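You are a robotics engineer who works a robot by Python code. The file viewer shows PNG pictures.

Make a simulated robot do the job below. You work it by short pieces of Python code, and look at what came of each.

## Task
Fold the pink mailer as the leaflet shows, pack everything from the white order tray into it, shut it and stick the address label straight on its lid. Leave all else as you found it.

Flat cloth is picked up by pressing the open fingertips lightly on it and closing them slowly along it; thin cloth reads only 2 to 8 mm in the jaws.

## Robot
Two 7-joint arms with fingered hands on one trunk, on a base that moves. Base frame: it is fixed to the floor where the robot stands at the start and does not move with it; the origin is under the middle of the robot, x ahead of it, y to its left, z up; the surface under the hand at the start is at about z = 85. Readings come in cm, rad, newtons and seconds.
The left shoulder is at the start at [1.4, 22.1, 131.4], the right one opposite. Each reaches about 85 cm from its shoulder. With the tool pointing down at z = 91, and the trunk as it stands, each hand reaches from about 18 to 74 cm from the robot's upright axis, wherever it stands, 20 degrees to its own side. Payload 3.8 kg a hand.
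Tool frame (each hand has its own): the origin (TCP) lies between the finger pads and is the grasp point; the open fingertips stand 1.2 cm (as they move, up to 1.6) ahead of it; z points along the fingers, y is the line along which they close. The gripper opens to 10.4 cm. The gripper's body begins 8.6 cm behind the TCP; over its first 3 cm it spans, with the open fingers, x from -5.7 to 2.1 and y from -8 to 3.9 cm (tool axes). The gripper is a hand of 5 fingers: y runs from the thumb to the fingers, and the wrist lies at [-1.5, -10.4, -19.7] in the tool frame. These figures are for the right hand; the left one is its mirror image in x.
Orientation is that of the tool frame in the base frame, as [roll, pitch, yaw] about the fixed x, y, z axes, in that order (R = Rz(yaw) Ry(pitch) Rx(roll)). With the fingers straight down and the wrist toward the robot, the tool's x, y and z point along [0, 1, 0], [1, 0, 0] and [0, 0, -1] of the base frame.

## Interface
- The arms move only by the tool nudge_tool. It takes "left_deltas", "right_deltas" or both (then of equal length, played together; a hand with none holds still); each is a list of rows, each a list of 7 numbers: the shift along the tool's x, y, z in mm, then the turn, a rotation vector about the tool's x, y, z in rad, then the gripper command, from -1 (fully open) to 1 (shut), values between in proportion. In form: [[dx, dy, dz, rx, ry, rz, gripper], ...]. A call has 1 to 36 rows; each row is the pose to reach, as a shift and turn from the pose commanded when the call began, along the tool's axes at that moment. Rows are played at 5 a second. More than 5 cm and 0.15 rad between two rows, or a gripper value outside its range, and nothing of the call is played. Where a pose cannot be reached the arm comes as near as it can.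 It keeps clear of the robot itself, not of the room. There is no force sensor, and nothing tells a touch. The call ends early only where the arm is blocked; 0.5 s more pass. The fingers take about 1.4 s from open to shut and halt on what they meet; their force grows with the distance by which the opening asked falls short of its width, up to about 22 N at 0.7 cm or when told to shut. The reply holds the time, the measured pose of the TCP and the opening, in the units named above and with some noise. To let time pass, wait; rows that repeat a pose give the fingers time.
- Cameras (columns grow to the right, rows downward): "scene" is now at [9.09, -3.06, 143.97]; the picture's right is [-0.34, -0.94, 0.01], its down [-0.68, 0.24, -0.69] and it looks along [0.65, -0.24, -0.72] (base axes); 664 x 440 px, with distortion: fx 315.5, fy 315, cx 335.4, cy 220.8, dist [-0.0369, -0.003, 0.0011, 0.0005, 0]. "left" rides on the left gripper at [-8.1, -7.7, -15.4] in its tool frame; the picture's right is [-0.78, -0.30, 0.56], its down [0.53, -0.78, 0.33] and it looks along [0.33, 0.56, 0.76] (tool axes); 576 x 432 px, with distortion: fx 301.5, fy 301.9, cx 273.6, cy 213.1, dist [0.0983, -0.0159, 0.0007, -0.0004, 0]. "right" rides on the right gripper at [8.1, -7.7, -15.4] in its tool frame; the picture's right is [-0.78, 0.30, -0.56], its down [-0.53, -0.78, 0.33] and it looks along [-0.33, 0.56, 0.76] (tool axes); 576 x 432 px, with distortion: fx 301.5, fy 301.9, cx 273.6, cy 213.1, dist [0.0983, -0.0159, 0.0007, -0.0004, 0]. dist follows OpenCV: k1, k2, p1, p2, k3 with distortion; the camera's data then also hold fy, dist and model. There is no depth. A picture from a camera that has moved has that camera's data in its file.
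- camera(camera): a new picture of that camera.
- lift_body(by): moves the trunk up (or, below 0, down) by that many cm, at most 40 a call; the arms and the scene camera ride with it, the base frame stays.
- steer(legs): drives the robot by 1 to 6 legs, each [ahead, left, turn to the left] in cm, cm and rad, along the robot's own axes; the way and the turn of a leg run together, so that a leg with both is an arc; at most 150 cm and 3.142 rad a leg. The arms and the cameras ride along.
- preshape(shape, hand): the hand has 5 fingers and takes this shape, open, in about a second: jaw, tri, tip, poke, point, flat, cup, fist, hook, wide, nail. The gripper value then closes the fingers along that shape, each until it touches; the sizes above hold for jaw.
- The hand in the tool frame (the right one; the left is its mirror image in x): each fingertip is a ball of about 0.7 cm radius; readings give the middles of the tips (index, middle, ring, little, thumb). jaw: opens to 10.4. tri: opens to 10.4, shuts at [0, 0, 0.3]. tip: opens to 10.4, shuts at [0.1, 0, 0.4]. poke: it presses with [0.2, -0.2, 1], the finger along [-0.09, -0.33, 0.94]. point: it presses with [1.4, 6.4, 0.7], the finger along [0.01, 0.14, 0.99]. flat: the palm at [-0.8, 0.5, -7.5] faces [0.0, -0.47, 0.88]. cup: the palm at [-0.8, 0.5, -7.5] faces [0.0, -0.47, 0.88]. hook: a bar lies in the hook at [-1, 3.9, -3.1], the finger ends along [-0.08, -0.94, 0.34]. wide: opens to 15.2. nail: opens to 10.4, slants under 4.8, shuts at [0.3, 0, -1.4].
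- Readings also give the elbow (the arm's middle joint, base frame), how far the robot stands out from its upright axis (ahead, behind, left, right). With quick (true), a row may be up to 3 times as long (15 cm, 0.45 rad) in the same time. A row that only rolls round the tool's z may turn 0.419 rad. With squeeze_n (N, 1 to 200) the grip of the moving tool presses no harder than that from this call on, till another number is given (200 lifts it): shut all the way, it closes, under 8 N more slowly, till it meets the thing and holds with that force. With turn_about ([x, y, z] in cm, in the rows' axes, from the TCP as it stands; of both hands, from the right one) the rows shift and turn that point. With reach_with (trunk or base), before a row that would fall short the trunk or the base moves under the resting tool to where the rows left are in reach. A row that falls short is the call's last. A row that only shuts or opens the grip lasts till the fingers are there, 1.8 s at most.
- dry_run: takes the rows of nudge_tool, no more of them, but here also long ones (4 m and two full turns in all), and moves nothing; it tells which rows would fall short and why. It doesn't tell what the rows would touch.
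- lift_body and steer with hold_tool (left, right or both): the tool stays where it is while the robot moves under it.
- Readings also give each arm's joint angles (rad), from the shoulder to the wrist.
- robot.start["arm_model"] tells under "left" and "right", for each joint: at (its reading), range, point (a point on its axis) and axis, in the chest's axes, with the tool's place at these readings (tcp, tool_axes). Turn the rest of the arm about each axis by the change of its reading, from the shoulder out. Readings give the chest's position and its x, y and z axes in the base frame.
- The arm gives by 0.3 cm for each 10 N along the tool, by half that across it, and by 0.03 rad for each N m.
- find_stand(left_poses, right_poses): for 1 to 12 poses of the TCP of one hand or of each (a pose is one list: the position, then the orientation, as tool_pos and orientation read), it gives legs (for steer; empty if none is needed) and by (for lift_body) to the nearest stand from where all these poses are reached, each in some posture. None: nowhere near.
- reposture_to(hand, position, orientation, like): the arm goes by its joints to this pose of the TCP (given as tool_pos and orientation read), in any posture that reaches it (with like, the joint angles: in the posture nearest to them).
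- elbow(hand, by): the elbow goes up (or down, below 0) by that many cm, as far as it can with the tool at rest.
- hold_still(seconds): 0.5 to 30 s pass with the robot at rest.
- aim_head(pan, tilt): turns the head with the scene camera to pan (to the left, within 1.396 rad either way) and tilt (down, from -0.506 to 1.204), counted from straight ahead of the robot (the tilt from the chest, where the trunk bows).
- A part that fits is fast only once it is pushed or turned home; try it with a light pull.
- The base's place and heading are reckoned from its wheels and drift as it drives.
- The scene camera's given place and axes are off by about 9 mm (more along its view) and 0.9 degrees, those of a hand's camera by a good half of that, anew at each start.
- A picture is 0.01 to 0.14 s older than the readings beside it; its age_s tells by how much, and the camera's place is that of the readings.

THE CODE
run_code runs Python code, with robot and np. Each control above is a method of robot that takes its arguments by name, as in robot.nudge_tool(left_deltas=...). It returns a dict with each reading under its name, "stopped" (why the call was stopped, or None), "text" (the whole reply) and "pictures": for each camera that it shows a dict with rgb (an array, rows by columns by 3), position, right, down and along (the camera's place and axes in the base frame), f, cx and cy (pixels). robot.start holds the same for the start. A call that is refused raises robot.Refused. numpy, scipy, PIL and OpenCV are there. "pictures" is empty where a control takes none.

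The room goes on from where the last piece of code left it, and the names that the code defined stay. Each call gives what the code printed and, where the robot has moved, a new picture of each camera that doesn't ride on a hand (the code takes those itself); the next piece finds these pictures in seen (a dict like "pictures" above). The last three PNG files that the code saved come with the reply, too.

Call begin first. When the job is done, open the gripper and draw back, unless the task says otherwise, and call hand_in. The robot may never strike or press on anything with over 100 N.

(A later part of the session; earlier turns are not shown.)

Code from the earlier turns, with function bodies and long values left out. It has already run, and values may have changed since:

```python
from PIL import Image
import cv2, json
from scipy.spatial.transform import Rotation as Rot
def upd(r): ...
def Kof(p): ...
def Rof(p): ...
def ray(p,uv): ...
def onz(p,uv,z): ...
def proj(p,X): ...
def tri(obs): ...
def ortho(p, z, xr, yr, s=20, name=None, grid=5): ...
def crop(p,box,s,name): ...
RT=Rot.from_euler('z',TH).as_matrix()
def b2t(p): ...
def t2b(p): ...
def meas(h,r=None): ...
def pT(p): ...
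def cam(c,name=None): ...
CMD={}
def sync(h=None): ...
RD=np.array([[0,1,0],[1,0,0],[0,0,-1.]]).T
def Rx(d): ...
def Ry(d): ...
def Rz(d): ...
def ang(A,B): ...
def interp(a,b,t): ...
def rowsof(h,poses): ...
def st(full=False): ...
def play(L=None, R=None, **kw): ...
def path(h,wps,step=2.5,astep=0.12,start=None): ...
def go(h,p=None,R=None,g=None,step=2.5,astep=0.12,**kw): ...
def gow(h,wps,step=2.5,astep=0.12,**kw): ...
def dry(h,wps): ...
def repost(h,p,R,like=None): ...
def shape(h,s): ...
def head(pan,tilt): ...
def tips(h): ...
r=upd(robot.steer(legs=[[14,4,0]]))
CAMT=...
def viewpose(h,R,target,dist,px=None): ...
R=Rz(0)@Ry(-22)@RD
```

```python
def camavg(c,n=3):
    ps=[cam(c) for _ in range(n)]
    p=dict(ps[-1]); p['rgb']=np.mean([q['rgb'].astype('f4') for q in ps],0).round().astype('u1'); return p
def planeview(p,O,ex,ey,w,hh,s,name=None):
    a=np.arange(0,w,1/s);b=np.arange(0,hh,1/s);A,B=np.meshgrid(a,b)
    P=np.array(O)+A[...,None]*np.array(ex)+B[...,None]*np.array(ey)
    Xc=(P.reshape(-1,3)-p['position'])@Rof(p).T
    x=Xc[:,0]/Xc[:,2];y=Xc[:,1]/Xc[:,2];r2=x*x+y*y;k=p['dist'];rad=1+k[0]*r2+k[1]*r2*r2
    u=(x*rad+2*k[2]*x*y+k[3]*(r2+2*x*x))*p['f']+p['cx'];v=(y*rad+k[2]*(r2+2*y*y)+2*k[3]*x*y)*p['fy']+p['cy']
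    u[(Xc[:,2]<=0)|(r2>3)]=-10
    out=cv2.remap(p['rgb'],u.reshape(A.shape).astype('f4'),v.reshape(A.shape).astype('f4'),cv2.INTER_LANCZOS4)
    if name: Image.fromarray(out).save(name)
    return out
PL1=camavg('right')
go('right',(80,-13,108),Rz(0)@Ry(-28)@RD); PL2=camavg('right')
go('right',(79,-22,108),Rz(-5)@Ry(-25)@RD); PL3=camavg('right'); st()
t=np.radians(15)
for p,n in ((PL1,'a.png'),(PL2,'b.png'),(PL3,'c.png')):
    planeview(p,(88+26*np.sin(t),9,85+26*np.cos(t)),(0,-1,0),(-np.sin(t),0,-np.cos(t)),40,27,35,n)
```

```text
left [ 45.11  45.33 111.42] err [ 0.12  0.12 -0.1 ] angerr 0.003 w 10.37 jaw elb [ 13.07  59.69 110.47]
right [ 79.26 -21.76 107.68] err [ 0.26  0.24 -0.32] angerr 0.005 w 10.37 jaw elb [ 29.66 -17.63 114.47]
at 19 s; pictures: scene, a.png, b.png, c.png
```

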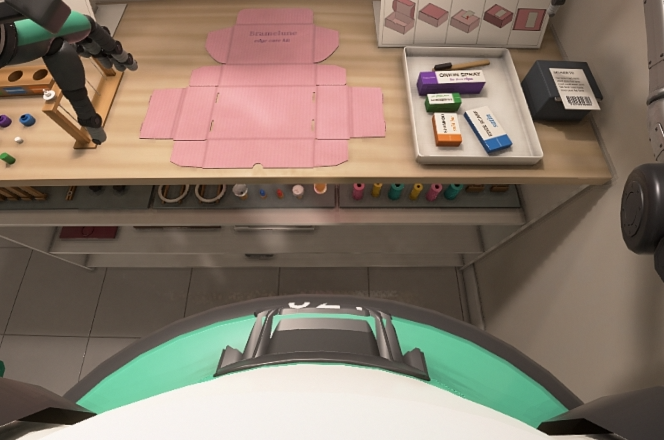

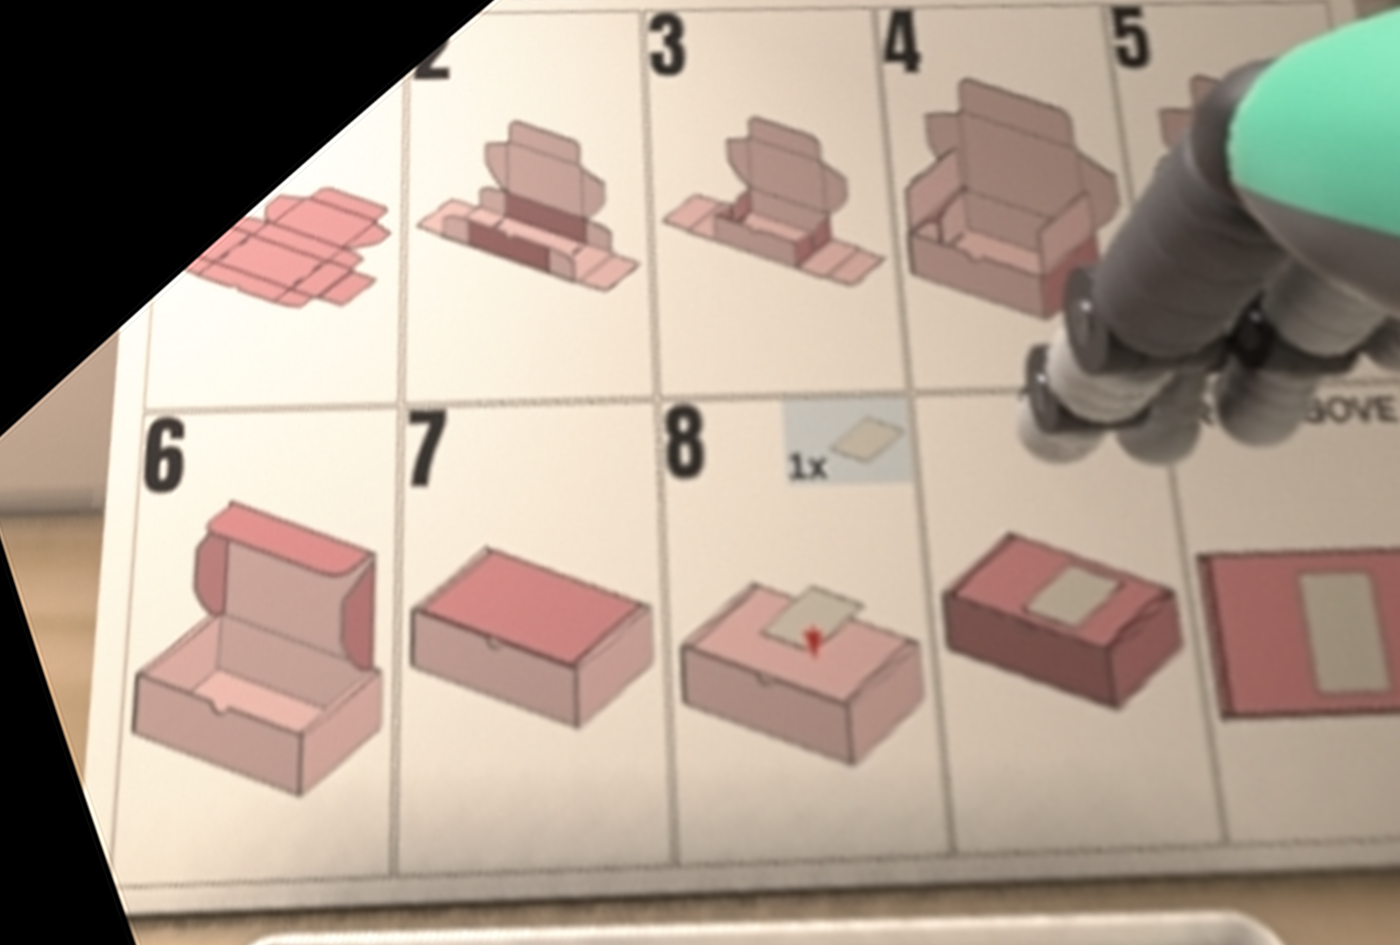

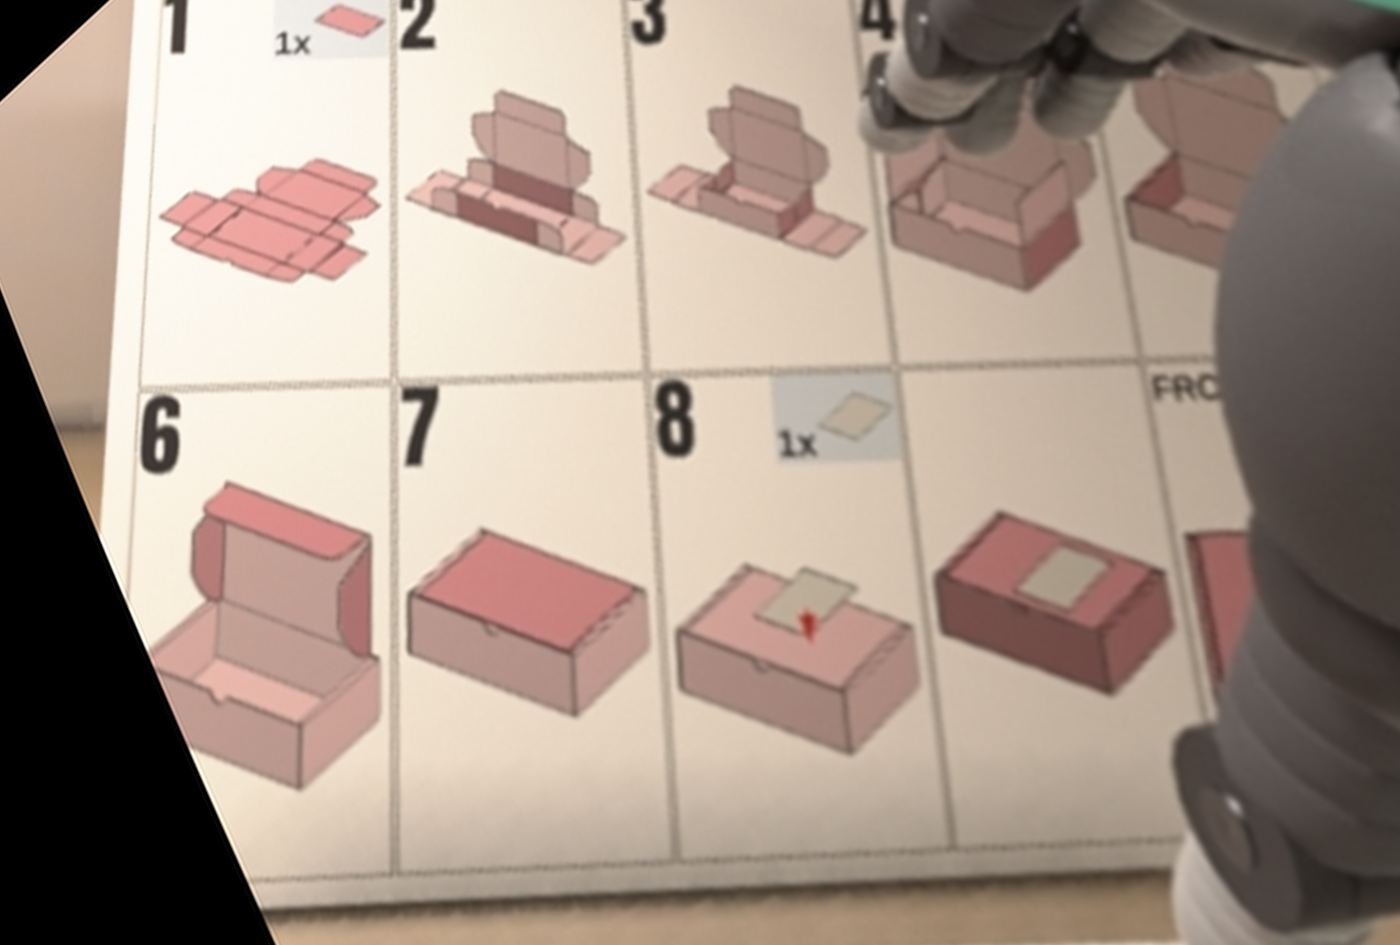

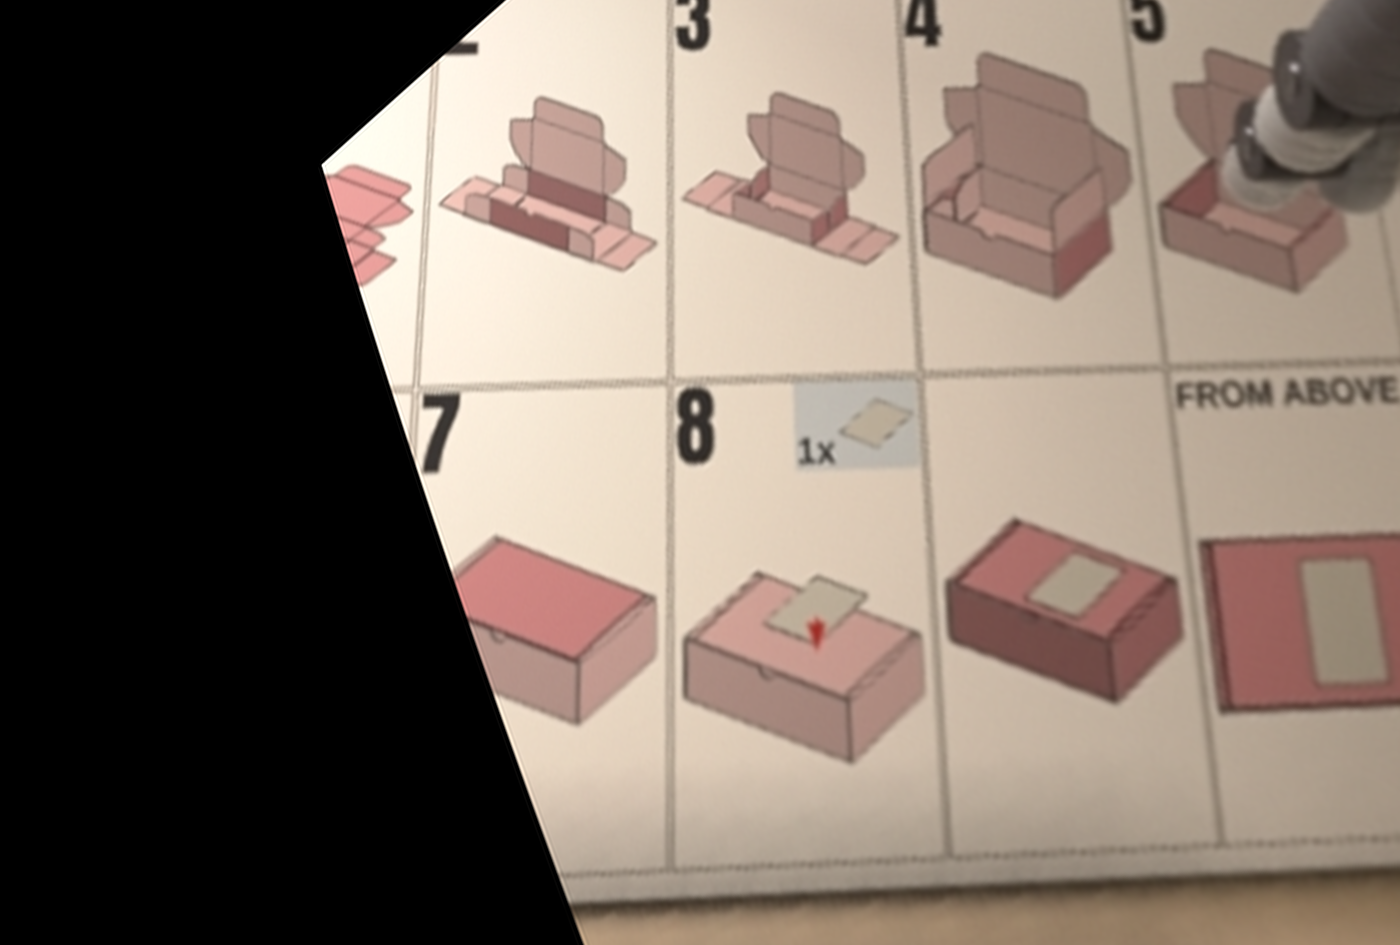

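```python
planeview(PL3,(88+14*np.sin(t),-12,85+14*np.cos(t)),(0,-1,0),(-np.sin(t),0,-np.cos(t)),26,15,45,'c.png')
go('right',(62,-25,108),Rz(0)@Ry(-5)@RD); PT1=camavg('right'); st()
Image.fromarray(PT1['rgb']).resize((1152,864),Image.LANCZOS).save('a.png')
go('right',(55,-16,104),Rz(0)@Ry(-15)@RD); PT2=camavg('right'); st()
Image.fromarray(PT2['rgb']).resize((1152,864),Image.LANCZOS).save('b.png')
```

```text
left [ 45.11  45.36 111.41] err [ 0.13  0.15 -0.11] angerr 0.003 w 10.37 jaw elb [ 13.07  59.69 110.47]
right [ 62.22 -24.92 107.94] err [ 0.22  0.08 -0.06] angerr 0.004 w 10.37 jaw elb [ 19.93 -25.15 113.12]
left [ 45.11  45.36 111.42] err [ 0.13  0.15 -0.1 ] angerr 0.003 w 10.37 jaw elb [ 13.07  59.69 110.47]
right [ 55.08 -15.95 104.03] err [0.08 0.05 0.03] angerr 0.001 w 10.37 jaw elb [  9.81 -21.72 107.88]
at 22 s; pictures: scene, c.png, a.png, b.png
```

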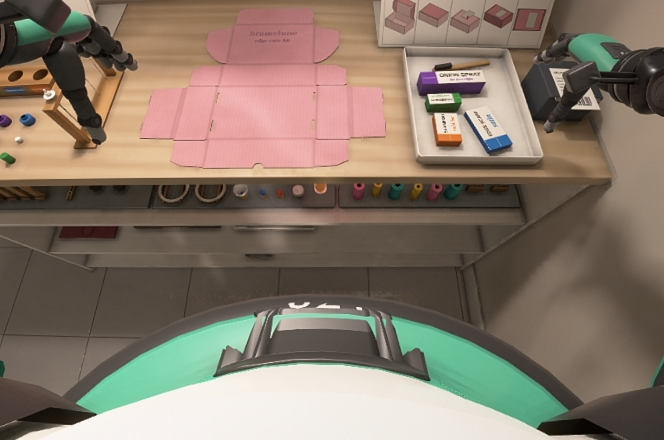

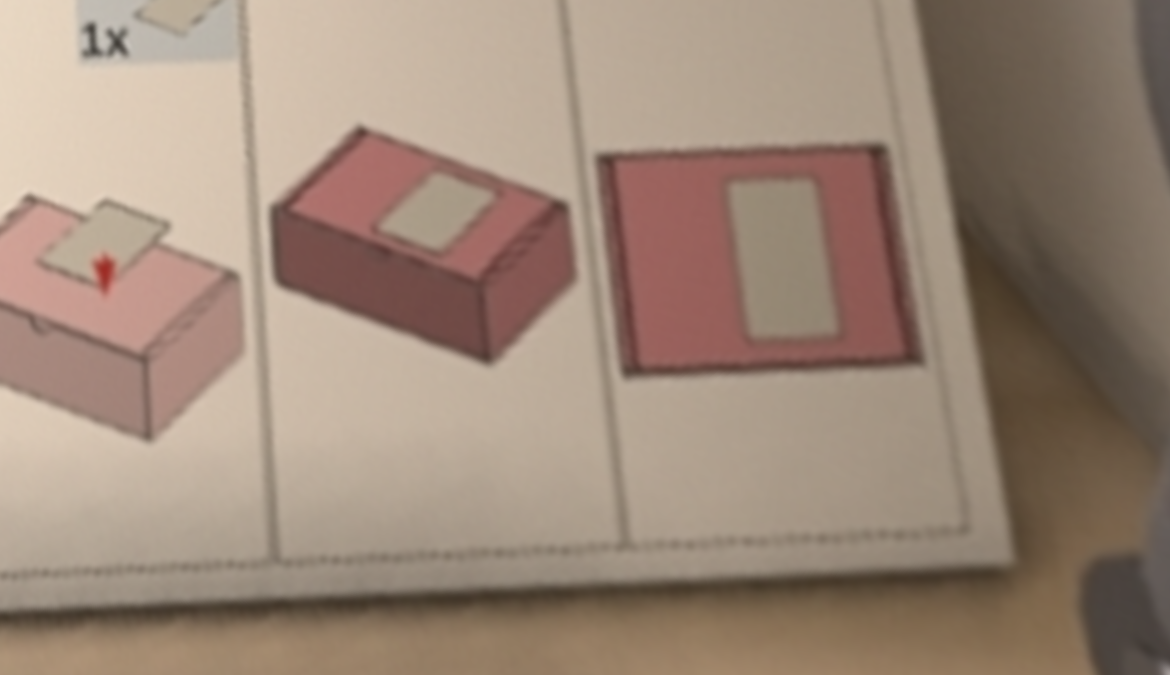

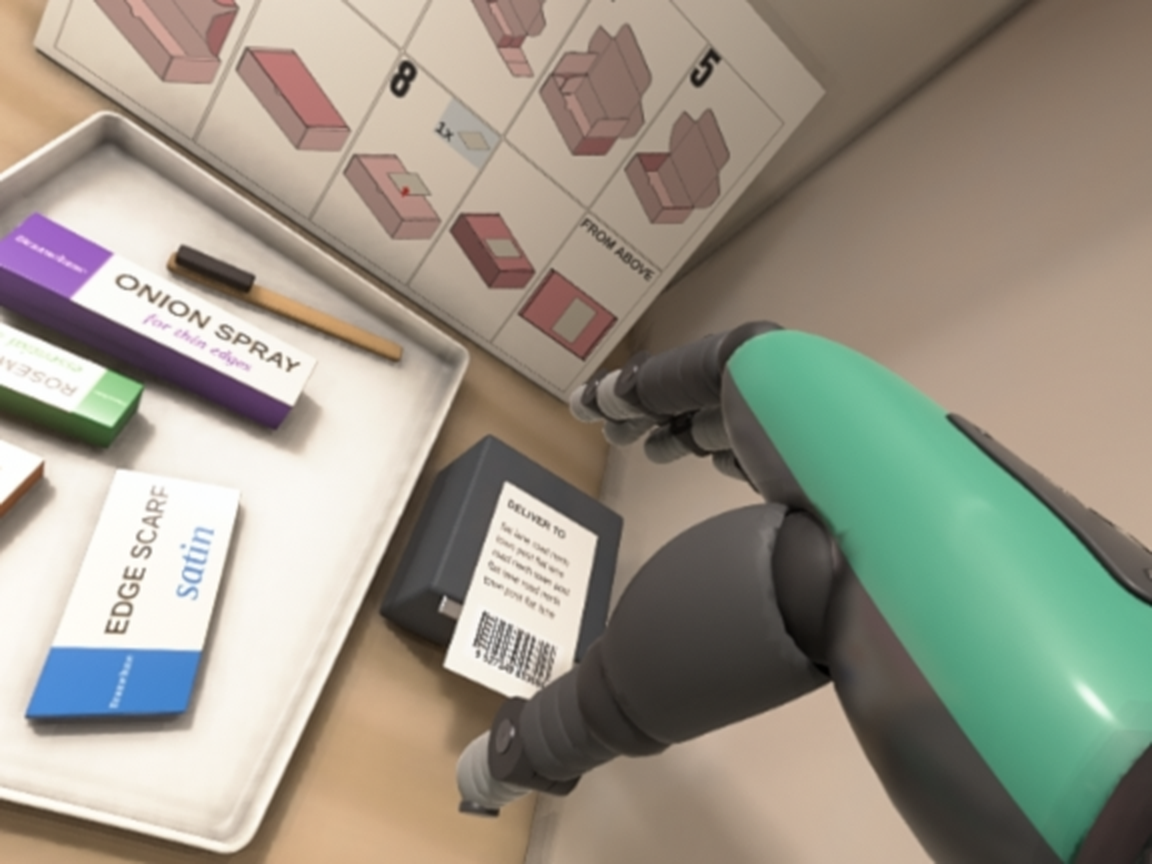

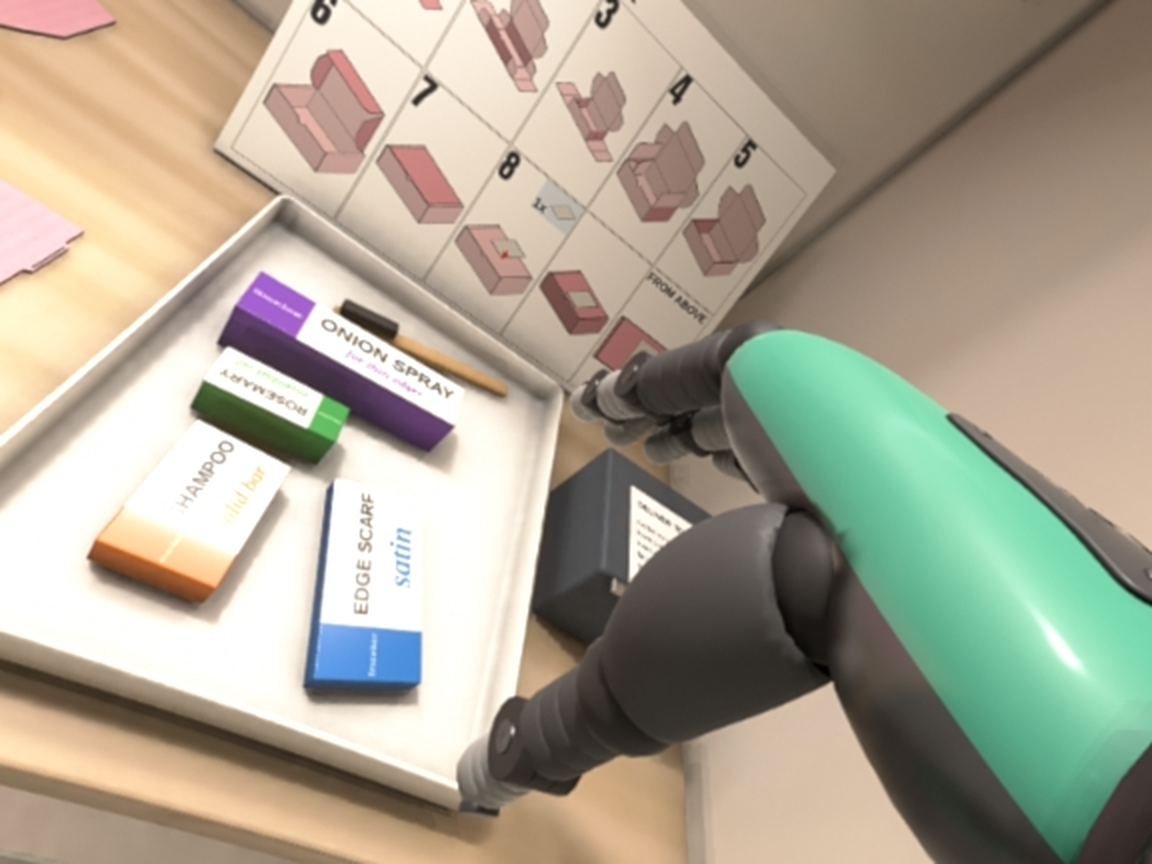

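```python
go('right',(50,-5,110),RD)
go('left',(50,40,110),RD)
r=upd(robot.steer(legs=[[2,17,0]])); print(r['stopped']); sync(); st(True)
head(0,1.0)
PS=camavg('scene'); ortho(PS,85.15,(46,108),(0,70),18,'o.png');
```

```text
None
left [ 51.9   57.17 109.7 ] err [0. 0. 0.] angerr 0.000 w 10.37 jaw elb [ 19.97  74.27 110.43]
   q [0.298, 0.681, -0.176, 2.316, 0.552, -1.731, 0.564] z [-0.  0. -1.] y [ 1.    0.01 -0.  ]
right [ 52.24  12.08 109.97] err [0. 0. 0.] angerr 0.000 w 10.37 jaw elb [ 21.06  -3.7  108.42]
   q [0.274, 0.588, -0.12, 2.325, 0.492, -1.785, 0.483] z [ 0. -0. -1.] y [1.   0.01 0.  ]
chest [  7.41  34.13 131.38] [0.9279, -0.3724, -0.0151] base [ 9.96 34.08  0.  ] 0.016000000000000014 [-38.4, 7.2] [49.9, 37.0, 47.7, 45.4] t 27.5
at 29 s; pictures: scene, o.png
```

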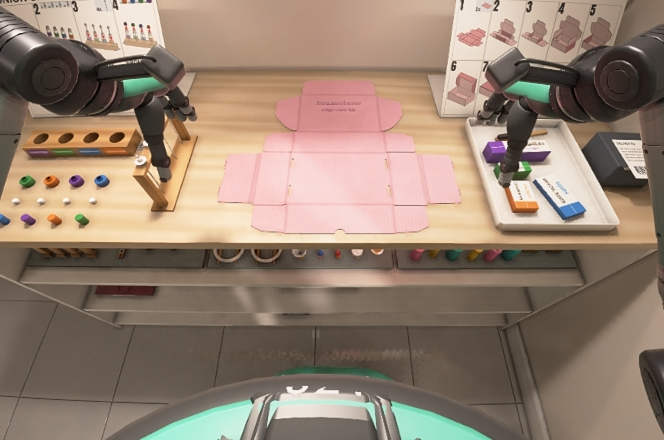

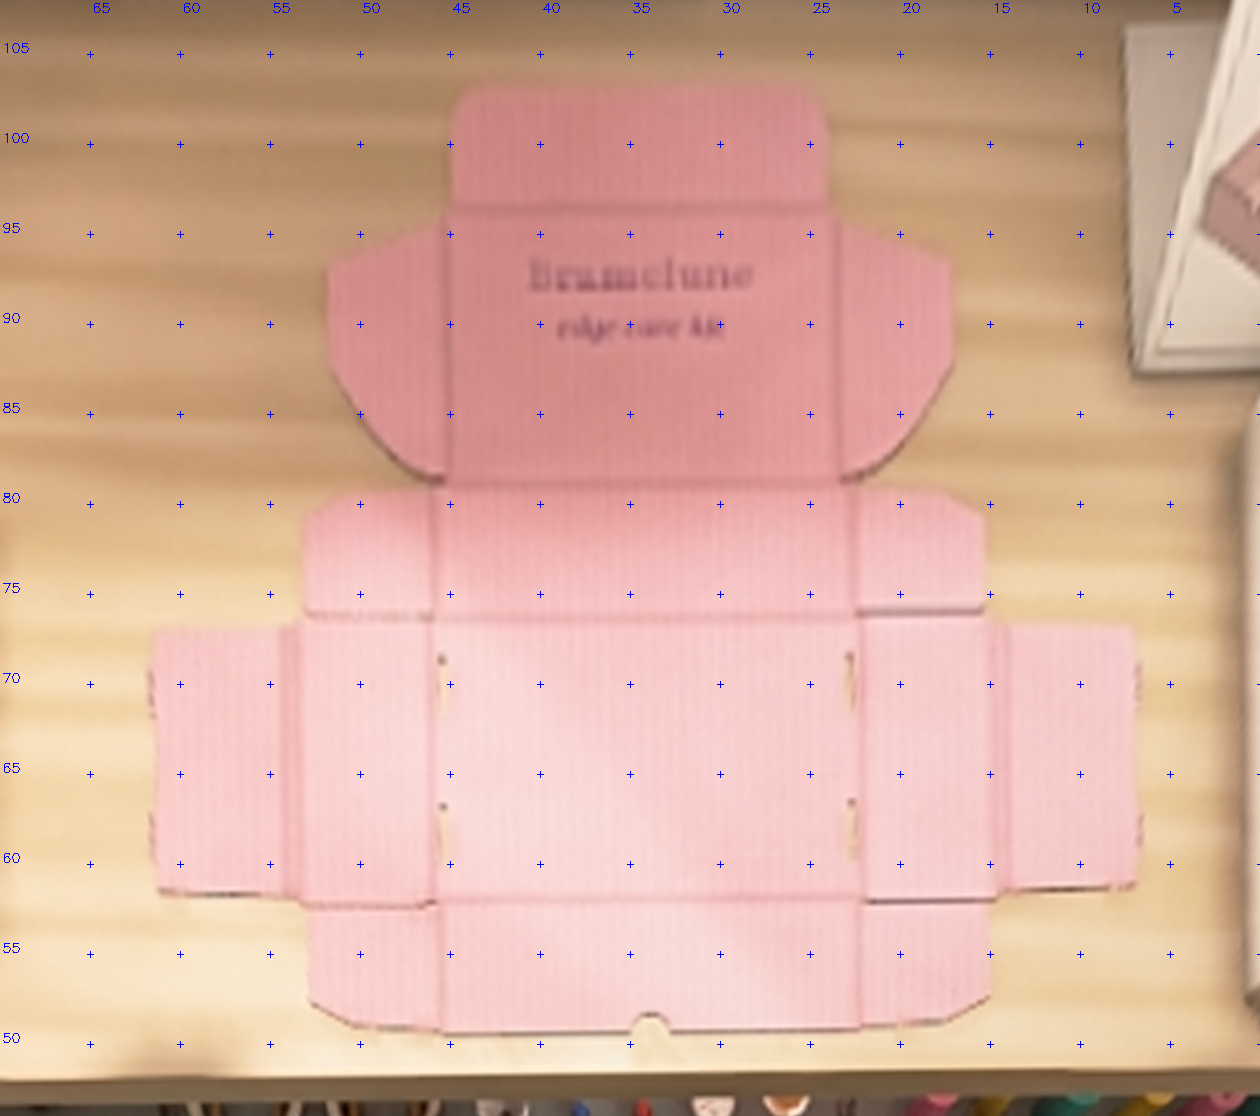

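```python
V={}
go('left',(52,58,110),RD)
go('right',(62,20,103),Rz(20)@RD); V['r1']=camavg('right'); st()
go('right',(56,24,100),Rz(20)@Ry(-20)@RD); V['r2']=camavg('right'); st()
go('right',(52,12,110),RD)
go('left',(62,48,103),Rz(-20)@RD); V['l1']=camavg('left'); st()
go('left',(56,44,100),Rz(-20)@Ry(-20)@RD); V['l2']=camavg('left'); st()
go('left',(52,58,110),RD)
Image.fromarray(np.vstack([np.hstack([V['r1']['rgb'],V['r2']['rgb']]),np.hstack([V['l1']['rgb'],V['l2']['rgb']])])).save('a.png')
ortho(V['r2'],85.15,(46,108),(0,70),18,'b.png');ortho(V['l2'],85.15,(46,108),(0,70),18,'c.png');
```

```text
left [ 51.85  57.97 110.08] err [-0.15 -0.03  0.08] angerr 0.002 w 10.37 jaw elb [ 19.79  74.72 110.09]
right [ 61.91  20.12 103.04] err [-0.09  0.12  0.04] angerr 0.008 w 10.37 jaw elb [ 26.55   1.05 108.82]
left [ 51.9   57.97 110.07] err [-0.1  -0.03  0.07] angerr 0.002 w 10.37 jaw elb [ 19.8   74.74 110.24]
right [55.99 23.83 99.93] err [-0.01 -0.17 -0.07] angerr 0.002 w 10.37 jaw elb [ 14.62  -0.38 105.14]
left [ 62.16  47.97 103.  ] err [ 0.16 -0.03 -0.  ] angerr 0.005 w 10.37 jaw elb [ 26.87  68.6  109.66]
right [ 51.88  11.74 110.01] err [-0.12 -0.26  0.01] angerr 0.002 w 10.37 jaw elb [ 20.82  -3.19 108.1 ]
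left [ 56.09  43.83 100.09] err [ 0.09 -0.17  0.09] angerr 0.003 w 10.37 jaw elb [ 15.9   70.05 105.52]
right [ 51.88  11.73 110.01] err [-0.12 -0.27  0.01] angerr 0.002 w 10.37 jaw elb [ 20.82  -3.19 108.1 ]
at 40 s; pictures: scene, a.png, b.png, c.png
```

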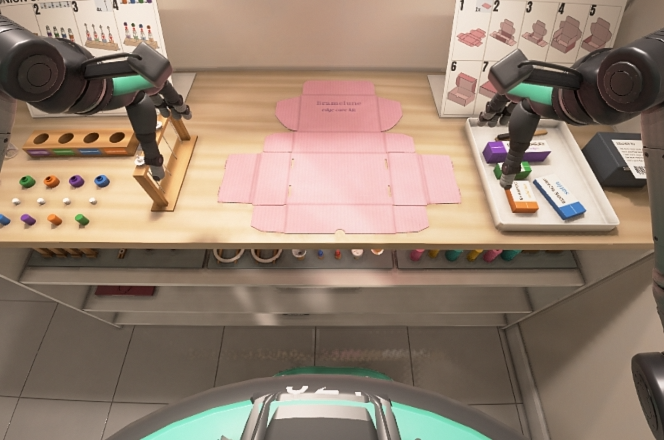

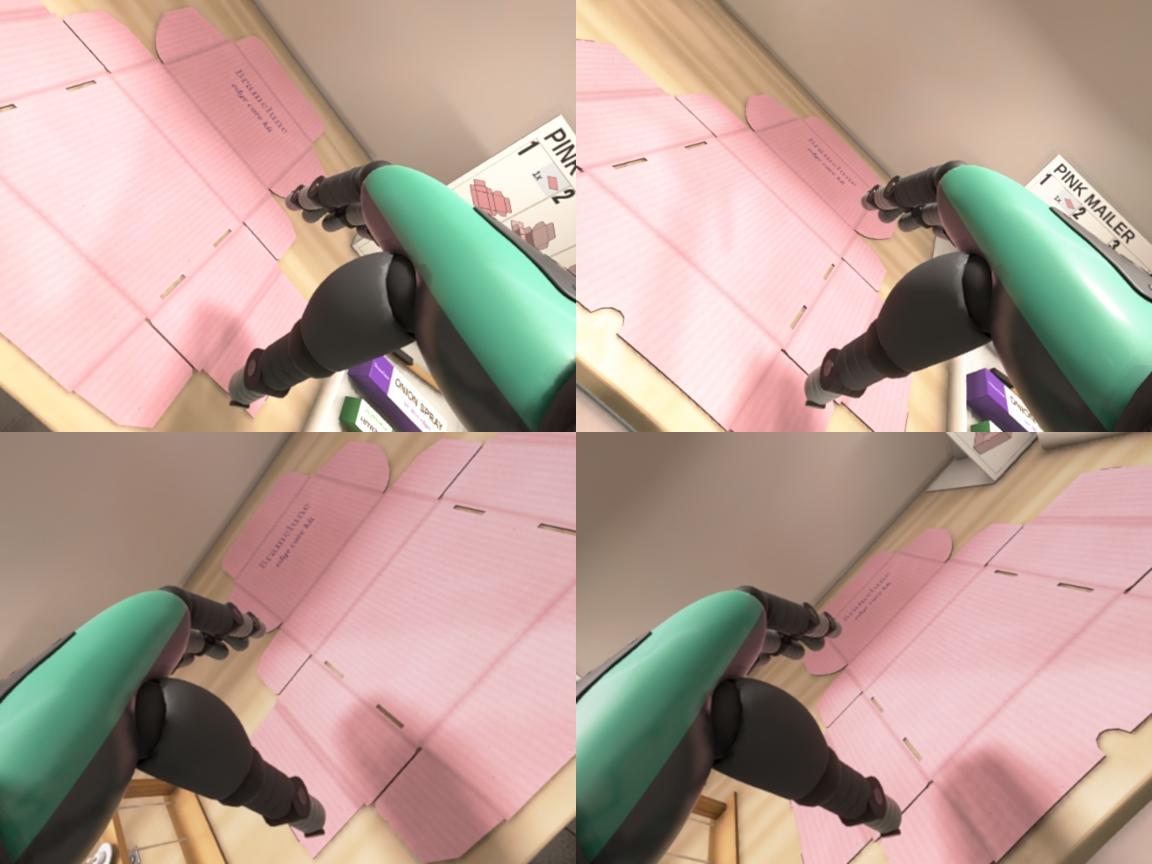

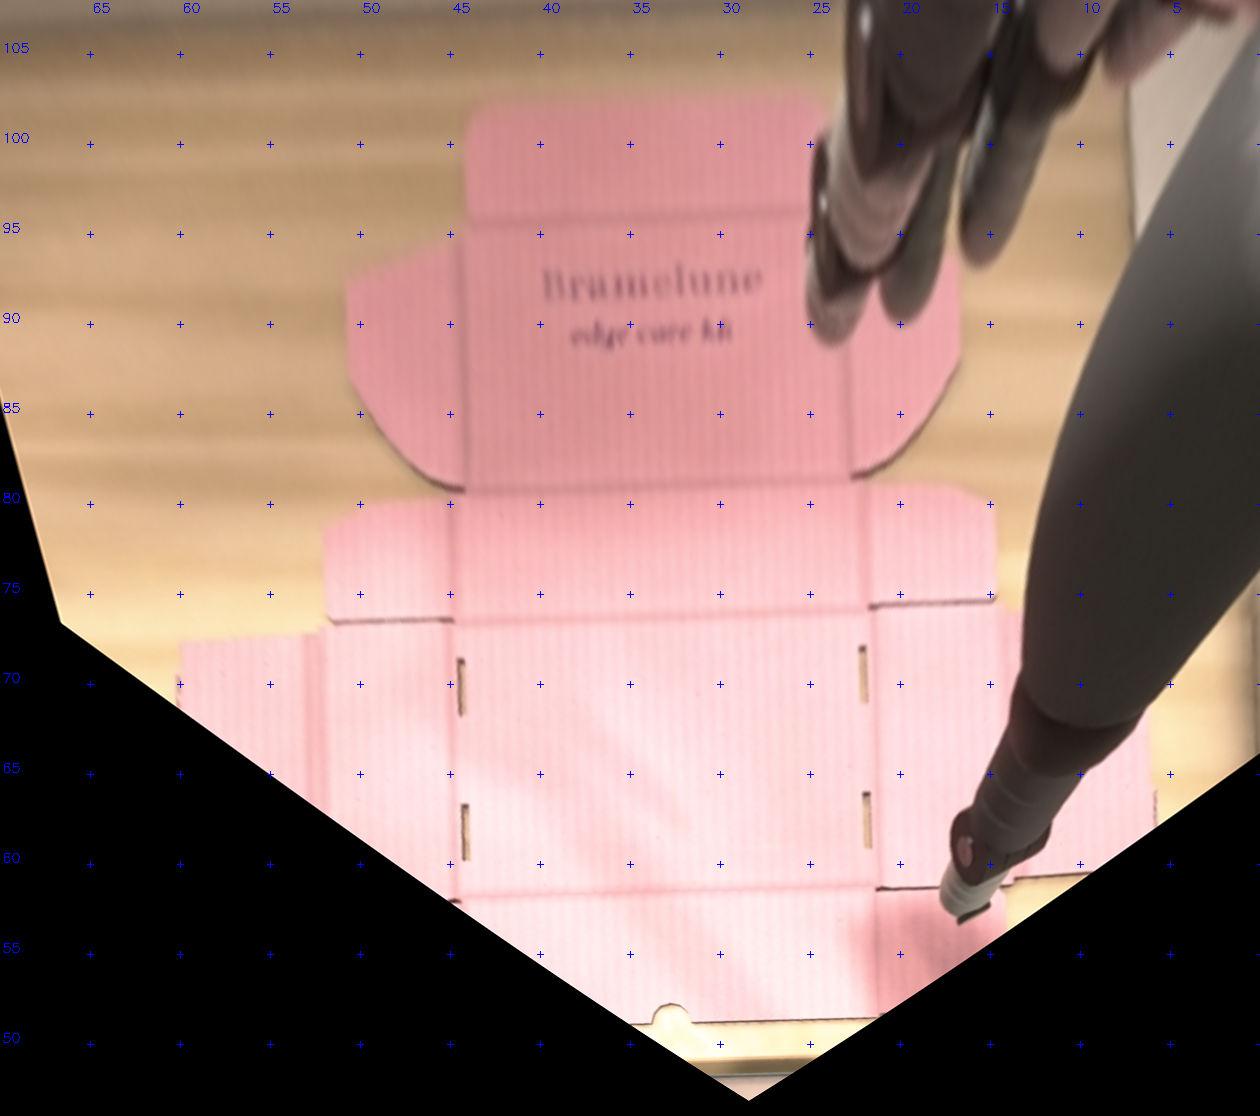

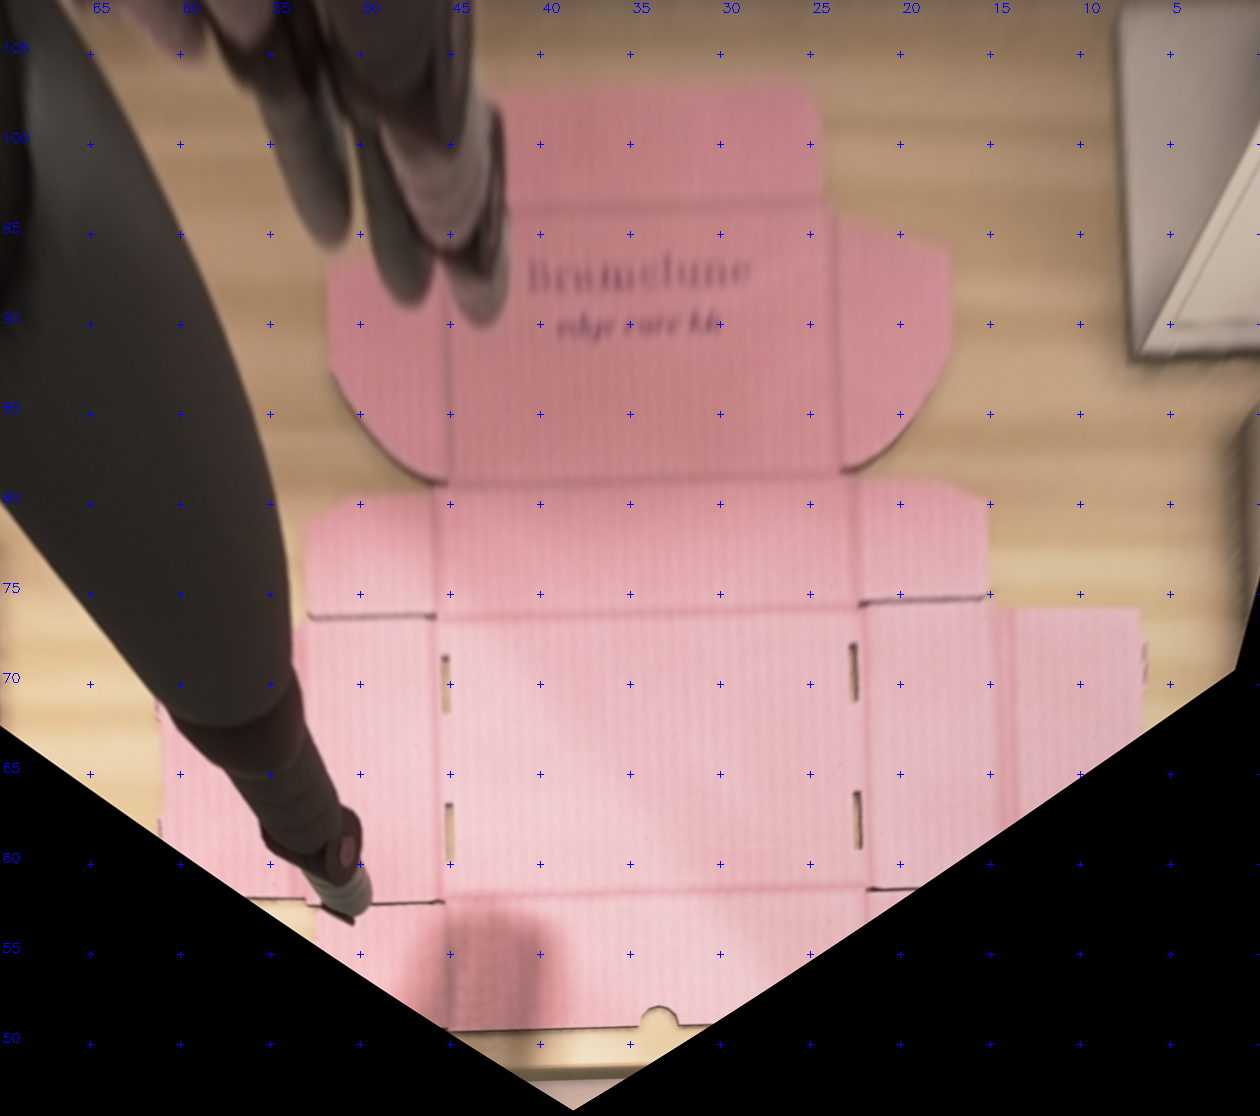

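```python
for h,sg,home in (('right',1,(52,12,110)),('left',-1,(52,58,110))):
    for i,(yaw,pit,rol,d) in enumerate([(65,0,0,30),(40,10,-15,36),(-10,-10,10,33),(30,-5,20,30)]):
        R=Rz(sg*yaw)@Ry(pit)@Rx(sg*rol)@RD
        p,cp,dw=viewpose(h,R,(66,34,85),d,(190,190) if h=='right' else (370,190))
        tx=dry(h,[(p,R)])
        print(h,i,p,tx[:60].replace('\n',' '))
        if tx.startswith('every') and p[2]>93:
            go(h,p,R); robot.hold_still(seconds=0.5); V[h[0]+str(i+3)]=camavg(h,2)
    go(h,home,RD)
for i,(pa,ti) in enumerate([(0,1.0),(0.5,0.9),(-0.5,0.9),(0,0.6)]):
    head(pa,ti); V['s%d'%i]=camavg('scene',3)
head(0,1.0); st()
```

```text
right 0 [68.15 24.43 95.26] every row is in reach right fingertips at the last pose, as 
right 1 [ 60.87  27.88 102.95] every row is in reach right fingertips at the last pose, as 
right 2 [53.6  28.14 94.83] every row is in reach right fingertips at the last pose, as 
right 3 [63.29 21.89 91.89] every row is in reach right fingertips at the last pose, as 
left 0 [69.25 43.49 95.64] every row is in reach left fingertips at the last pose, as n
left 1 [ 62.11  40.4  103.57] every row is in reach left fingertips at the last pose, as n
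left 2 [53.95 41.05 95.16] every row is in reach left fingertips at the last pose, as n
left 3 [64.28 46.75 91.96] every row is in reach left fingertips at the last pose, as n
left [ 51.99  57.7  110.07] err [-0.01 -0.3   0.07] angerr 0.005 w 10.37 jaw elb [ 19.92  74.17 109.99]
right [ 51.88  11.93 110.18] err [-0.12 -0.07  0.18] angerr 0.005 w 10.38 jaw elb [ 20.77  -2.29 107.66]
at 68 s; pictures: scene
```

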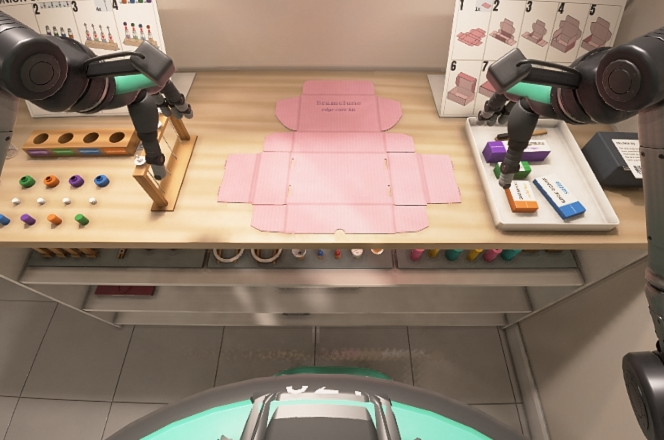

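```python
from scipy.optimize import least_squares
def corr(p,x):
    q=dict(p); Rm=Rof(p)
    q['position']=p['position']+Rm.T@x[:3]
    Rn=Rot.from_rotvec(x[3:]).as_matrix()@Rm
    q['right'],q['down'],q['along']=Rn
    return q
def hp(im):
    f=im.astype('f4'); g=np.log(f+8)
    g=np.stack([g.mean(2)*1.0,(g[...,2]-g[...,1])*1.5],-1)
    return cv2.GaussianBlur(g,(0,0),1.5)-cv2.GaussianBlur(g,(0,0),10)
F0=np.array([[70,45.3],[61.8,45.1],[70.5,22.7],[62.3,22.5],[51.3,33.7],[92.3,38.5],[92.5,30],[81.2,45.3],[81.6,23.2],[73.8,46],[74.3,22.3],[57.8,45.5],[58.4,22],[57.8,53],[58.5,14.5],[73.6,53],[74.4,15],[73,61.3],[73.8,7],[58.4,61],[59,6.7]])
XC={'r':np.zeros(6),'l':np.zeros(6),'s':np.zeros(6)}
ZM=85.15
def match(XC,ZM,F,srch=2.0,ref='s0'):
    obs=[];s=16
    for j,(fx,fy) in enumerate(F):
        T=hp(ortho(corr(V[ref],XC[ref[0]]),ZM,(fx-4,fx+4),(fy-4,fy+4),s,grid=0)); m=int(1.7*s); T=T[m:-m,m:-m]
        for k,p in V.items():
            q=corr(p,XC[k[0]]); uv=proj(q,[fx,fy,ZM])[0]
            H,W=p['rgb'].shape[:2]
            if not(20<uv[0]<W-20 and 20<uv[1]<H-20): continue
            o=ortho(q,ZM,(fx-5,fx+5),(fy-5,fy+5),s,grid=0)
            c=o[2*s:-2*s,2*s:-2*s]
            if (c[...,0]<110).mean()>0.03: continue
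            I=hp(o); m2=int((2.7-srch)*s); I=I[m2:-m2,m2:-m2]
            r=cv2.matchTemplate(I,T,cv2.TM_CCOEFF_NORMED); _,mx,_,loc=cv2.minMaxLoc(r)
            if mx<0.5 or min(loc)==0 or loc[0]==r.shape[1]-1 or loc[1]==r.shape[0]-1: continue
            dx=(loc[1]-(r.shape[0]-1)/2)/s; dy=(loc[0]-(r.shape[1]-1)/2)/s
            obs.append((k,j,proj(q,[fx-dx,fy-dy,ZM])[0],mx))
    return obs
def ba(obs,F,XC,ZM):
    def un(x): return {'r':x[0:6],'l':x[6:12],'s':x[12:18]},x[18],x[19:].reshape(-1,2)
    by={}
    for k,j,uv,m in obs: by.setdefault(k,[]).append((j,uv))
    def f(x):
        C,z,Fx=un(x);res=[]
        for k,l in by.items():
            js=[a for a,b in l]; uv=np.array([b for a,b in l])
            res.append((proj(corr(V[k],C[k[0]]),np.c_[Fx[js],np.full(len(js),z)])-uv).ravel())
        pr=np.r_[x[0:3]/.35,x[3:6]/.006,x[6:9]/.35,x[9:12]/.006,x[12:15]/.6,x[15:18]/.01,(Fx-F).ravel()/20]
        return np.r_[np.concatenate(res),pr]
    x0=np.r_[XC['r'],XC['l'],XC['s'],ZM,F.ravel()]
    so=least_squares(f,x0,loss='soft_l1',x_scale='jac')
    n=2*len(obs); print(len(obs),'rms',np.sqrt(np.mean(so.fun[:n]**2)),'med',np.median(abs(so.fun[:n])))
    return un(so.x)
obs=match(XC,ZM,F0); XC,ZM,F1=ba(obs,F0,XC,ZM)
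obs=match(XC,ZM,F1,0.8); XC,ZM,F2=ba(obs,F1,XC,ZM)
np.set_printoptions(precision=3); print(XC,ZM); np.set_printoptions(precision=2)
from collections import Counter; print(Counter(k for k,*_ in obs))
ims=[ortho(corr(V[k],XC[k[0]]),ZM,(46,108),(0,70),20,grid=0).astype('f4') for k in V]
w=[((im[...,0]>120)).astype('f4') for im in ims]
w=[cv2.erode(a,np.ones((15,15)))*(0.3 if k[0]=='s' else 1)+(1e-3 if k=='s0' else 0) for a,k in zip(w,V)]
av=(sum(a*b[...,None] for a,b in zip(ims,w))/sum(w)[...,None]).astype('u1')
Image.fromarray(av).save('a.png')
```

```text
190 rms 0.498566375477307 med 0.2302751564516825
194 rms 0.5297469603667011 med 0.24165843773667461
{'r': array([-0.312, -0.364,  0.063, -0.002,  0.003, -0.   ]), 'l': array([ 0.151, -0.164,  0.424,  0.002, -0.001,  0.001]), 's': array([ 0.626, -0.681,  0.795,  0.003,  0.001,  0.017])} 85.2560921582926
Counter({'s0': 21, 's1': 21, 's2': 21, 's3': 21, 'r4': 14, 'l2': 13, 'l4': 13, 'r1': 12, 'r2': 12, 'l1': 12, 'l3': 9, 'l5': 9, 'r3': 8, 'r5': 8})
at 68 s; pictures: a.png
```

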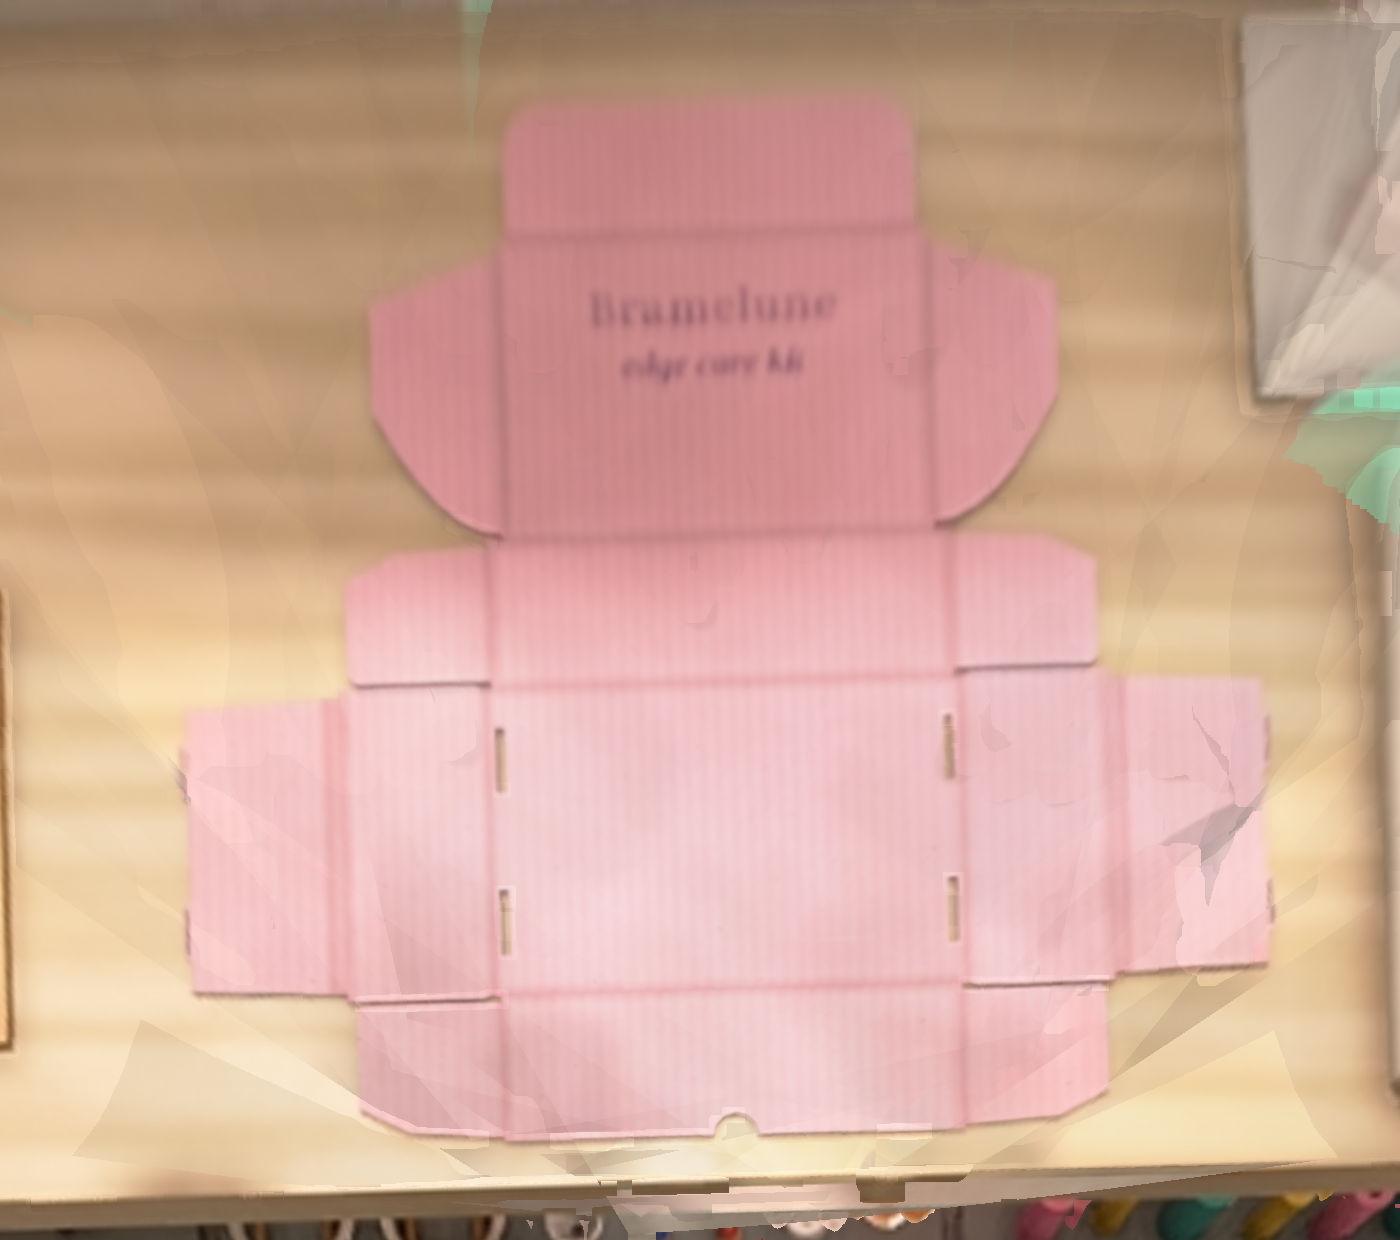

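```python
oldRT=RT.copy(); TH=-0.394+0.0262; RT=Rot.from_euler('z',TH).as_matrix()
def reframe(p):
    q=dict(p)
    for k in ['position','right','down','along']: q[k]=RT.T@oldRT@p[k]
    return q
for k in V: V[k]=reframe(V[k])
for h in CMD: CMD[h]=(RT.T@oldRT@CMD[h][0],RT.T@oldRT@CMD[h][1])
def cam(c,name=None):
    r=robot.camera(camera=c); upd(r)
    p=corr(pT(r['pictures'][c]),XC[c[0]]); p['cam']=c
    if name: Image.fromarray(p['rgb']).save(name)
    return p
def big(p,name,s=2,box=None):
    im=Image.fromarray(p['rgb']); 
    if box: im=im.crop(box)
    im.resize((int(im.width*s),int(im.height*s)),Image.LANCZOS).save(name)
print('centre',RT.T@oldRT@np.array([66.2,33.65,85.2]))
R=Rz(45)@Ry(-55)@RD
p,cp,dw=viewpose('right',R,(66,30,85),35,(170,230)); print(p,cp,dw)
for pp in [(48,14,93),(50,10,95)]:
    print(np.array(pp)+R@CAMT['right'][0], np.array(pp)+R@np.array([-1.5,-10.4,-19.7]), dry('right',[(pp,R)])[:300])
R=Rz(20)@Ry(-50)@RD
for pp in [(52,12,95)]:
    print(np.array(pp)+R@CAMT['right'][0], np.array(pp)+R@np.array([-1.5,-10.4,-19.7]), dry('right',[(pp,R)])[:300])
```

```text
centre [67.06 31.9  85.2 ]
[57.5  14.33 89.69] [39.73  8.01 92.22] [ 0.75  0.63 -0.21]
[30.23  7.68 95.53] [33.43 -2.69 95.78] every row is in reach
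right fingertips at the last pose, as now bent (base frame): [[52.8, -2.2, 97.7], [53.6, -3.7, 97.7], [54.0, -5.4, 97.9], [53.1, -7.4, 98.8], [46.8, -5.5, 88.1]]
[32.23  3.68 97.53] [35.43 -6.69 97.78] every row is in reach
right fingertips at the last pose, as now bent (base frame): [[53.2, -6.7, 99.7], [54.0, -8.2, 99.7], [54.4, -9.8, 99.9], [53.5, -11.9, 100.8], [47.2, -10.0, 90.1]]
[33.49 13.88 99.  ] [32.05  3.14 99.7 ] every row is in reach
right fingertips at the last pose, as now bent (base frame): [[56.7, -7.0, 99.3], [56.8, -8.7, 99.3], [56.5, -10.4, 99.6], [54.9, -11.8, 100.7], [49.1, -7.4, 90.4]]
at 68 s; pictures: scene
```

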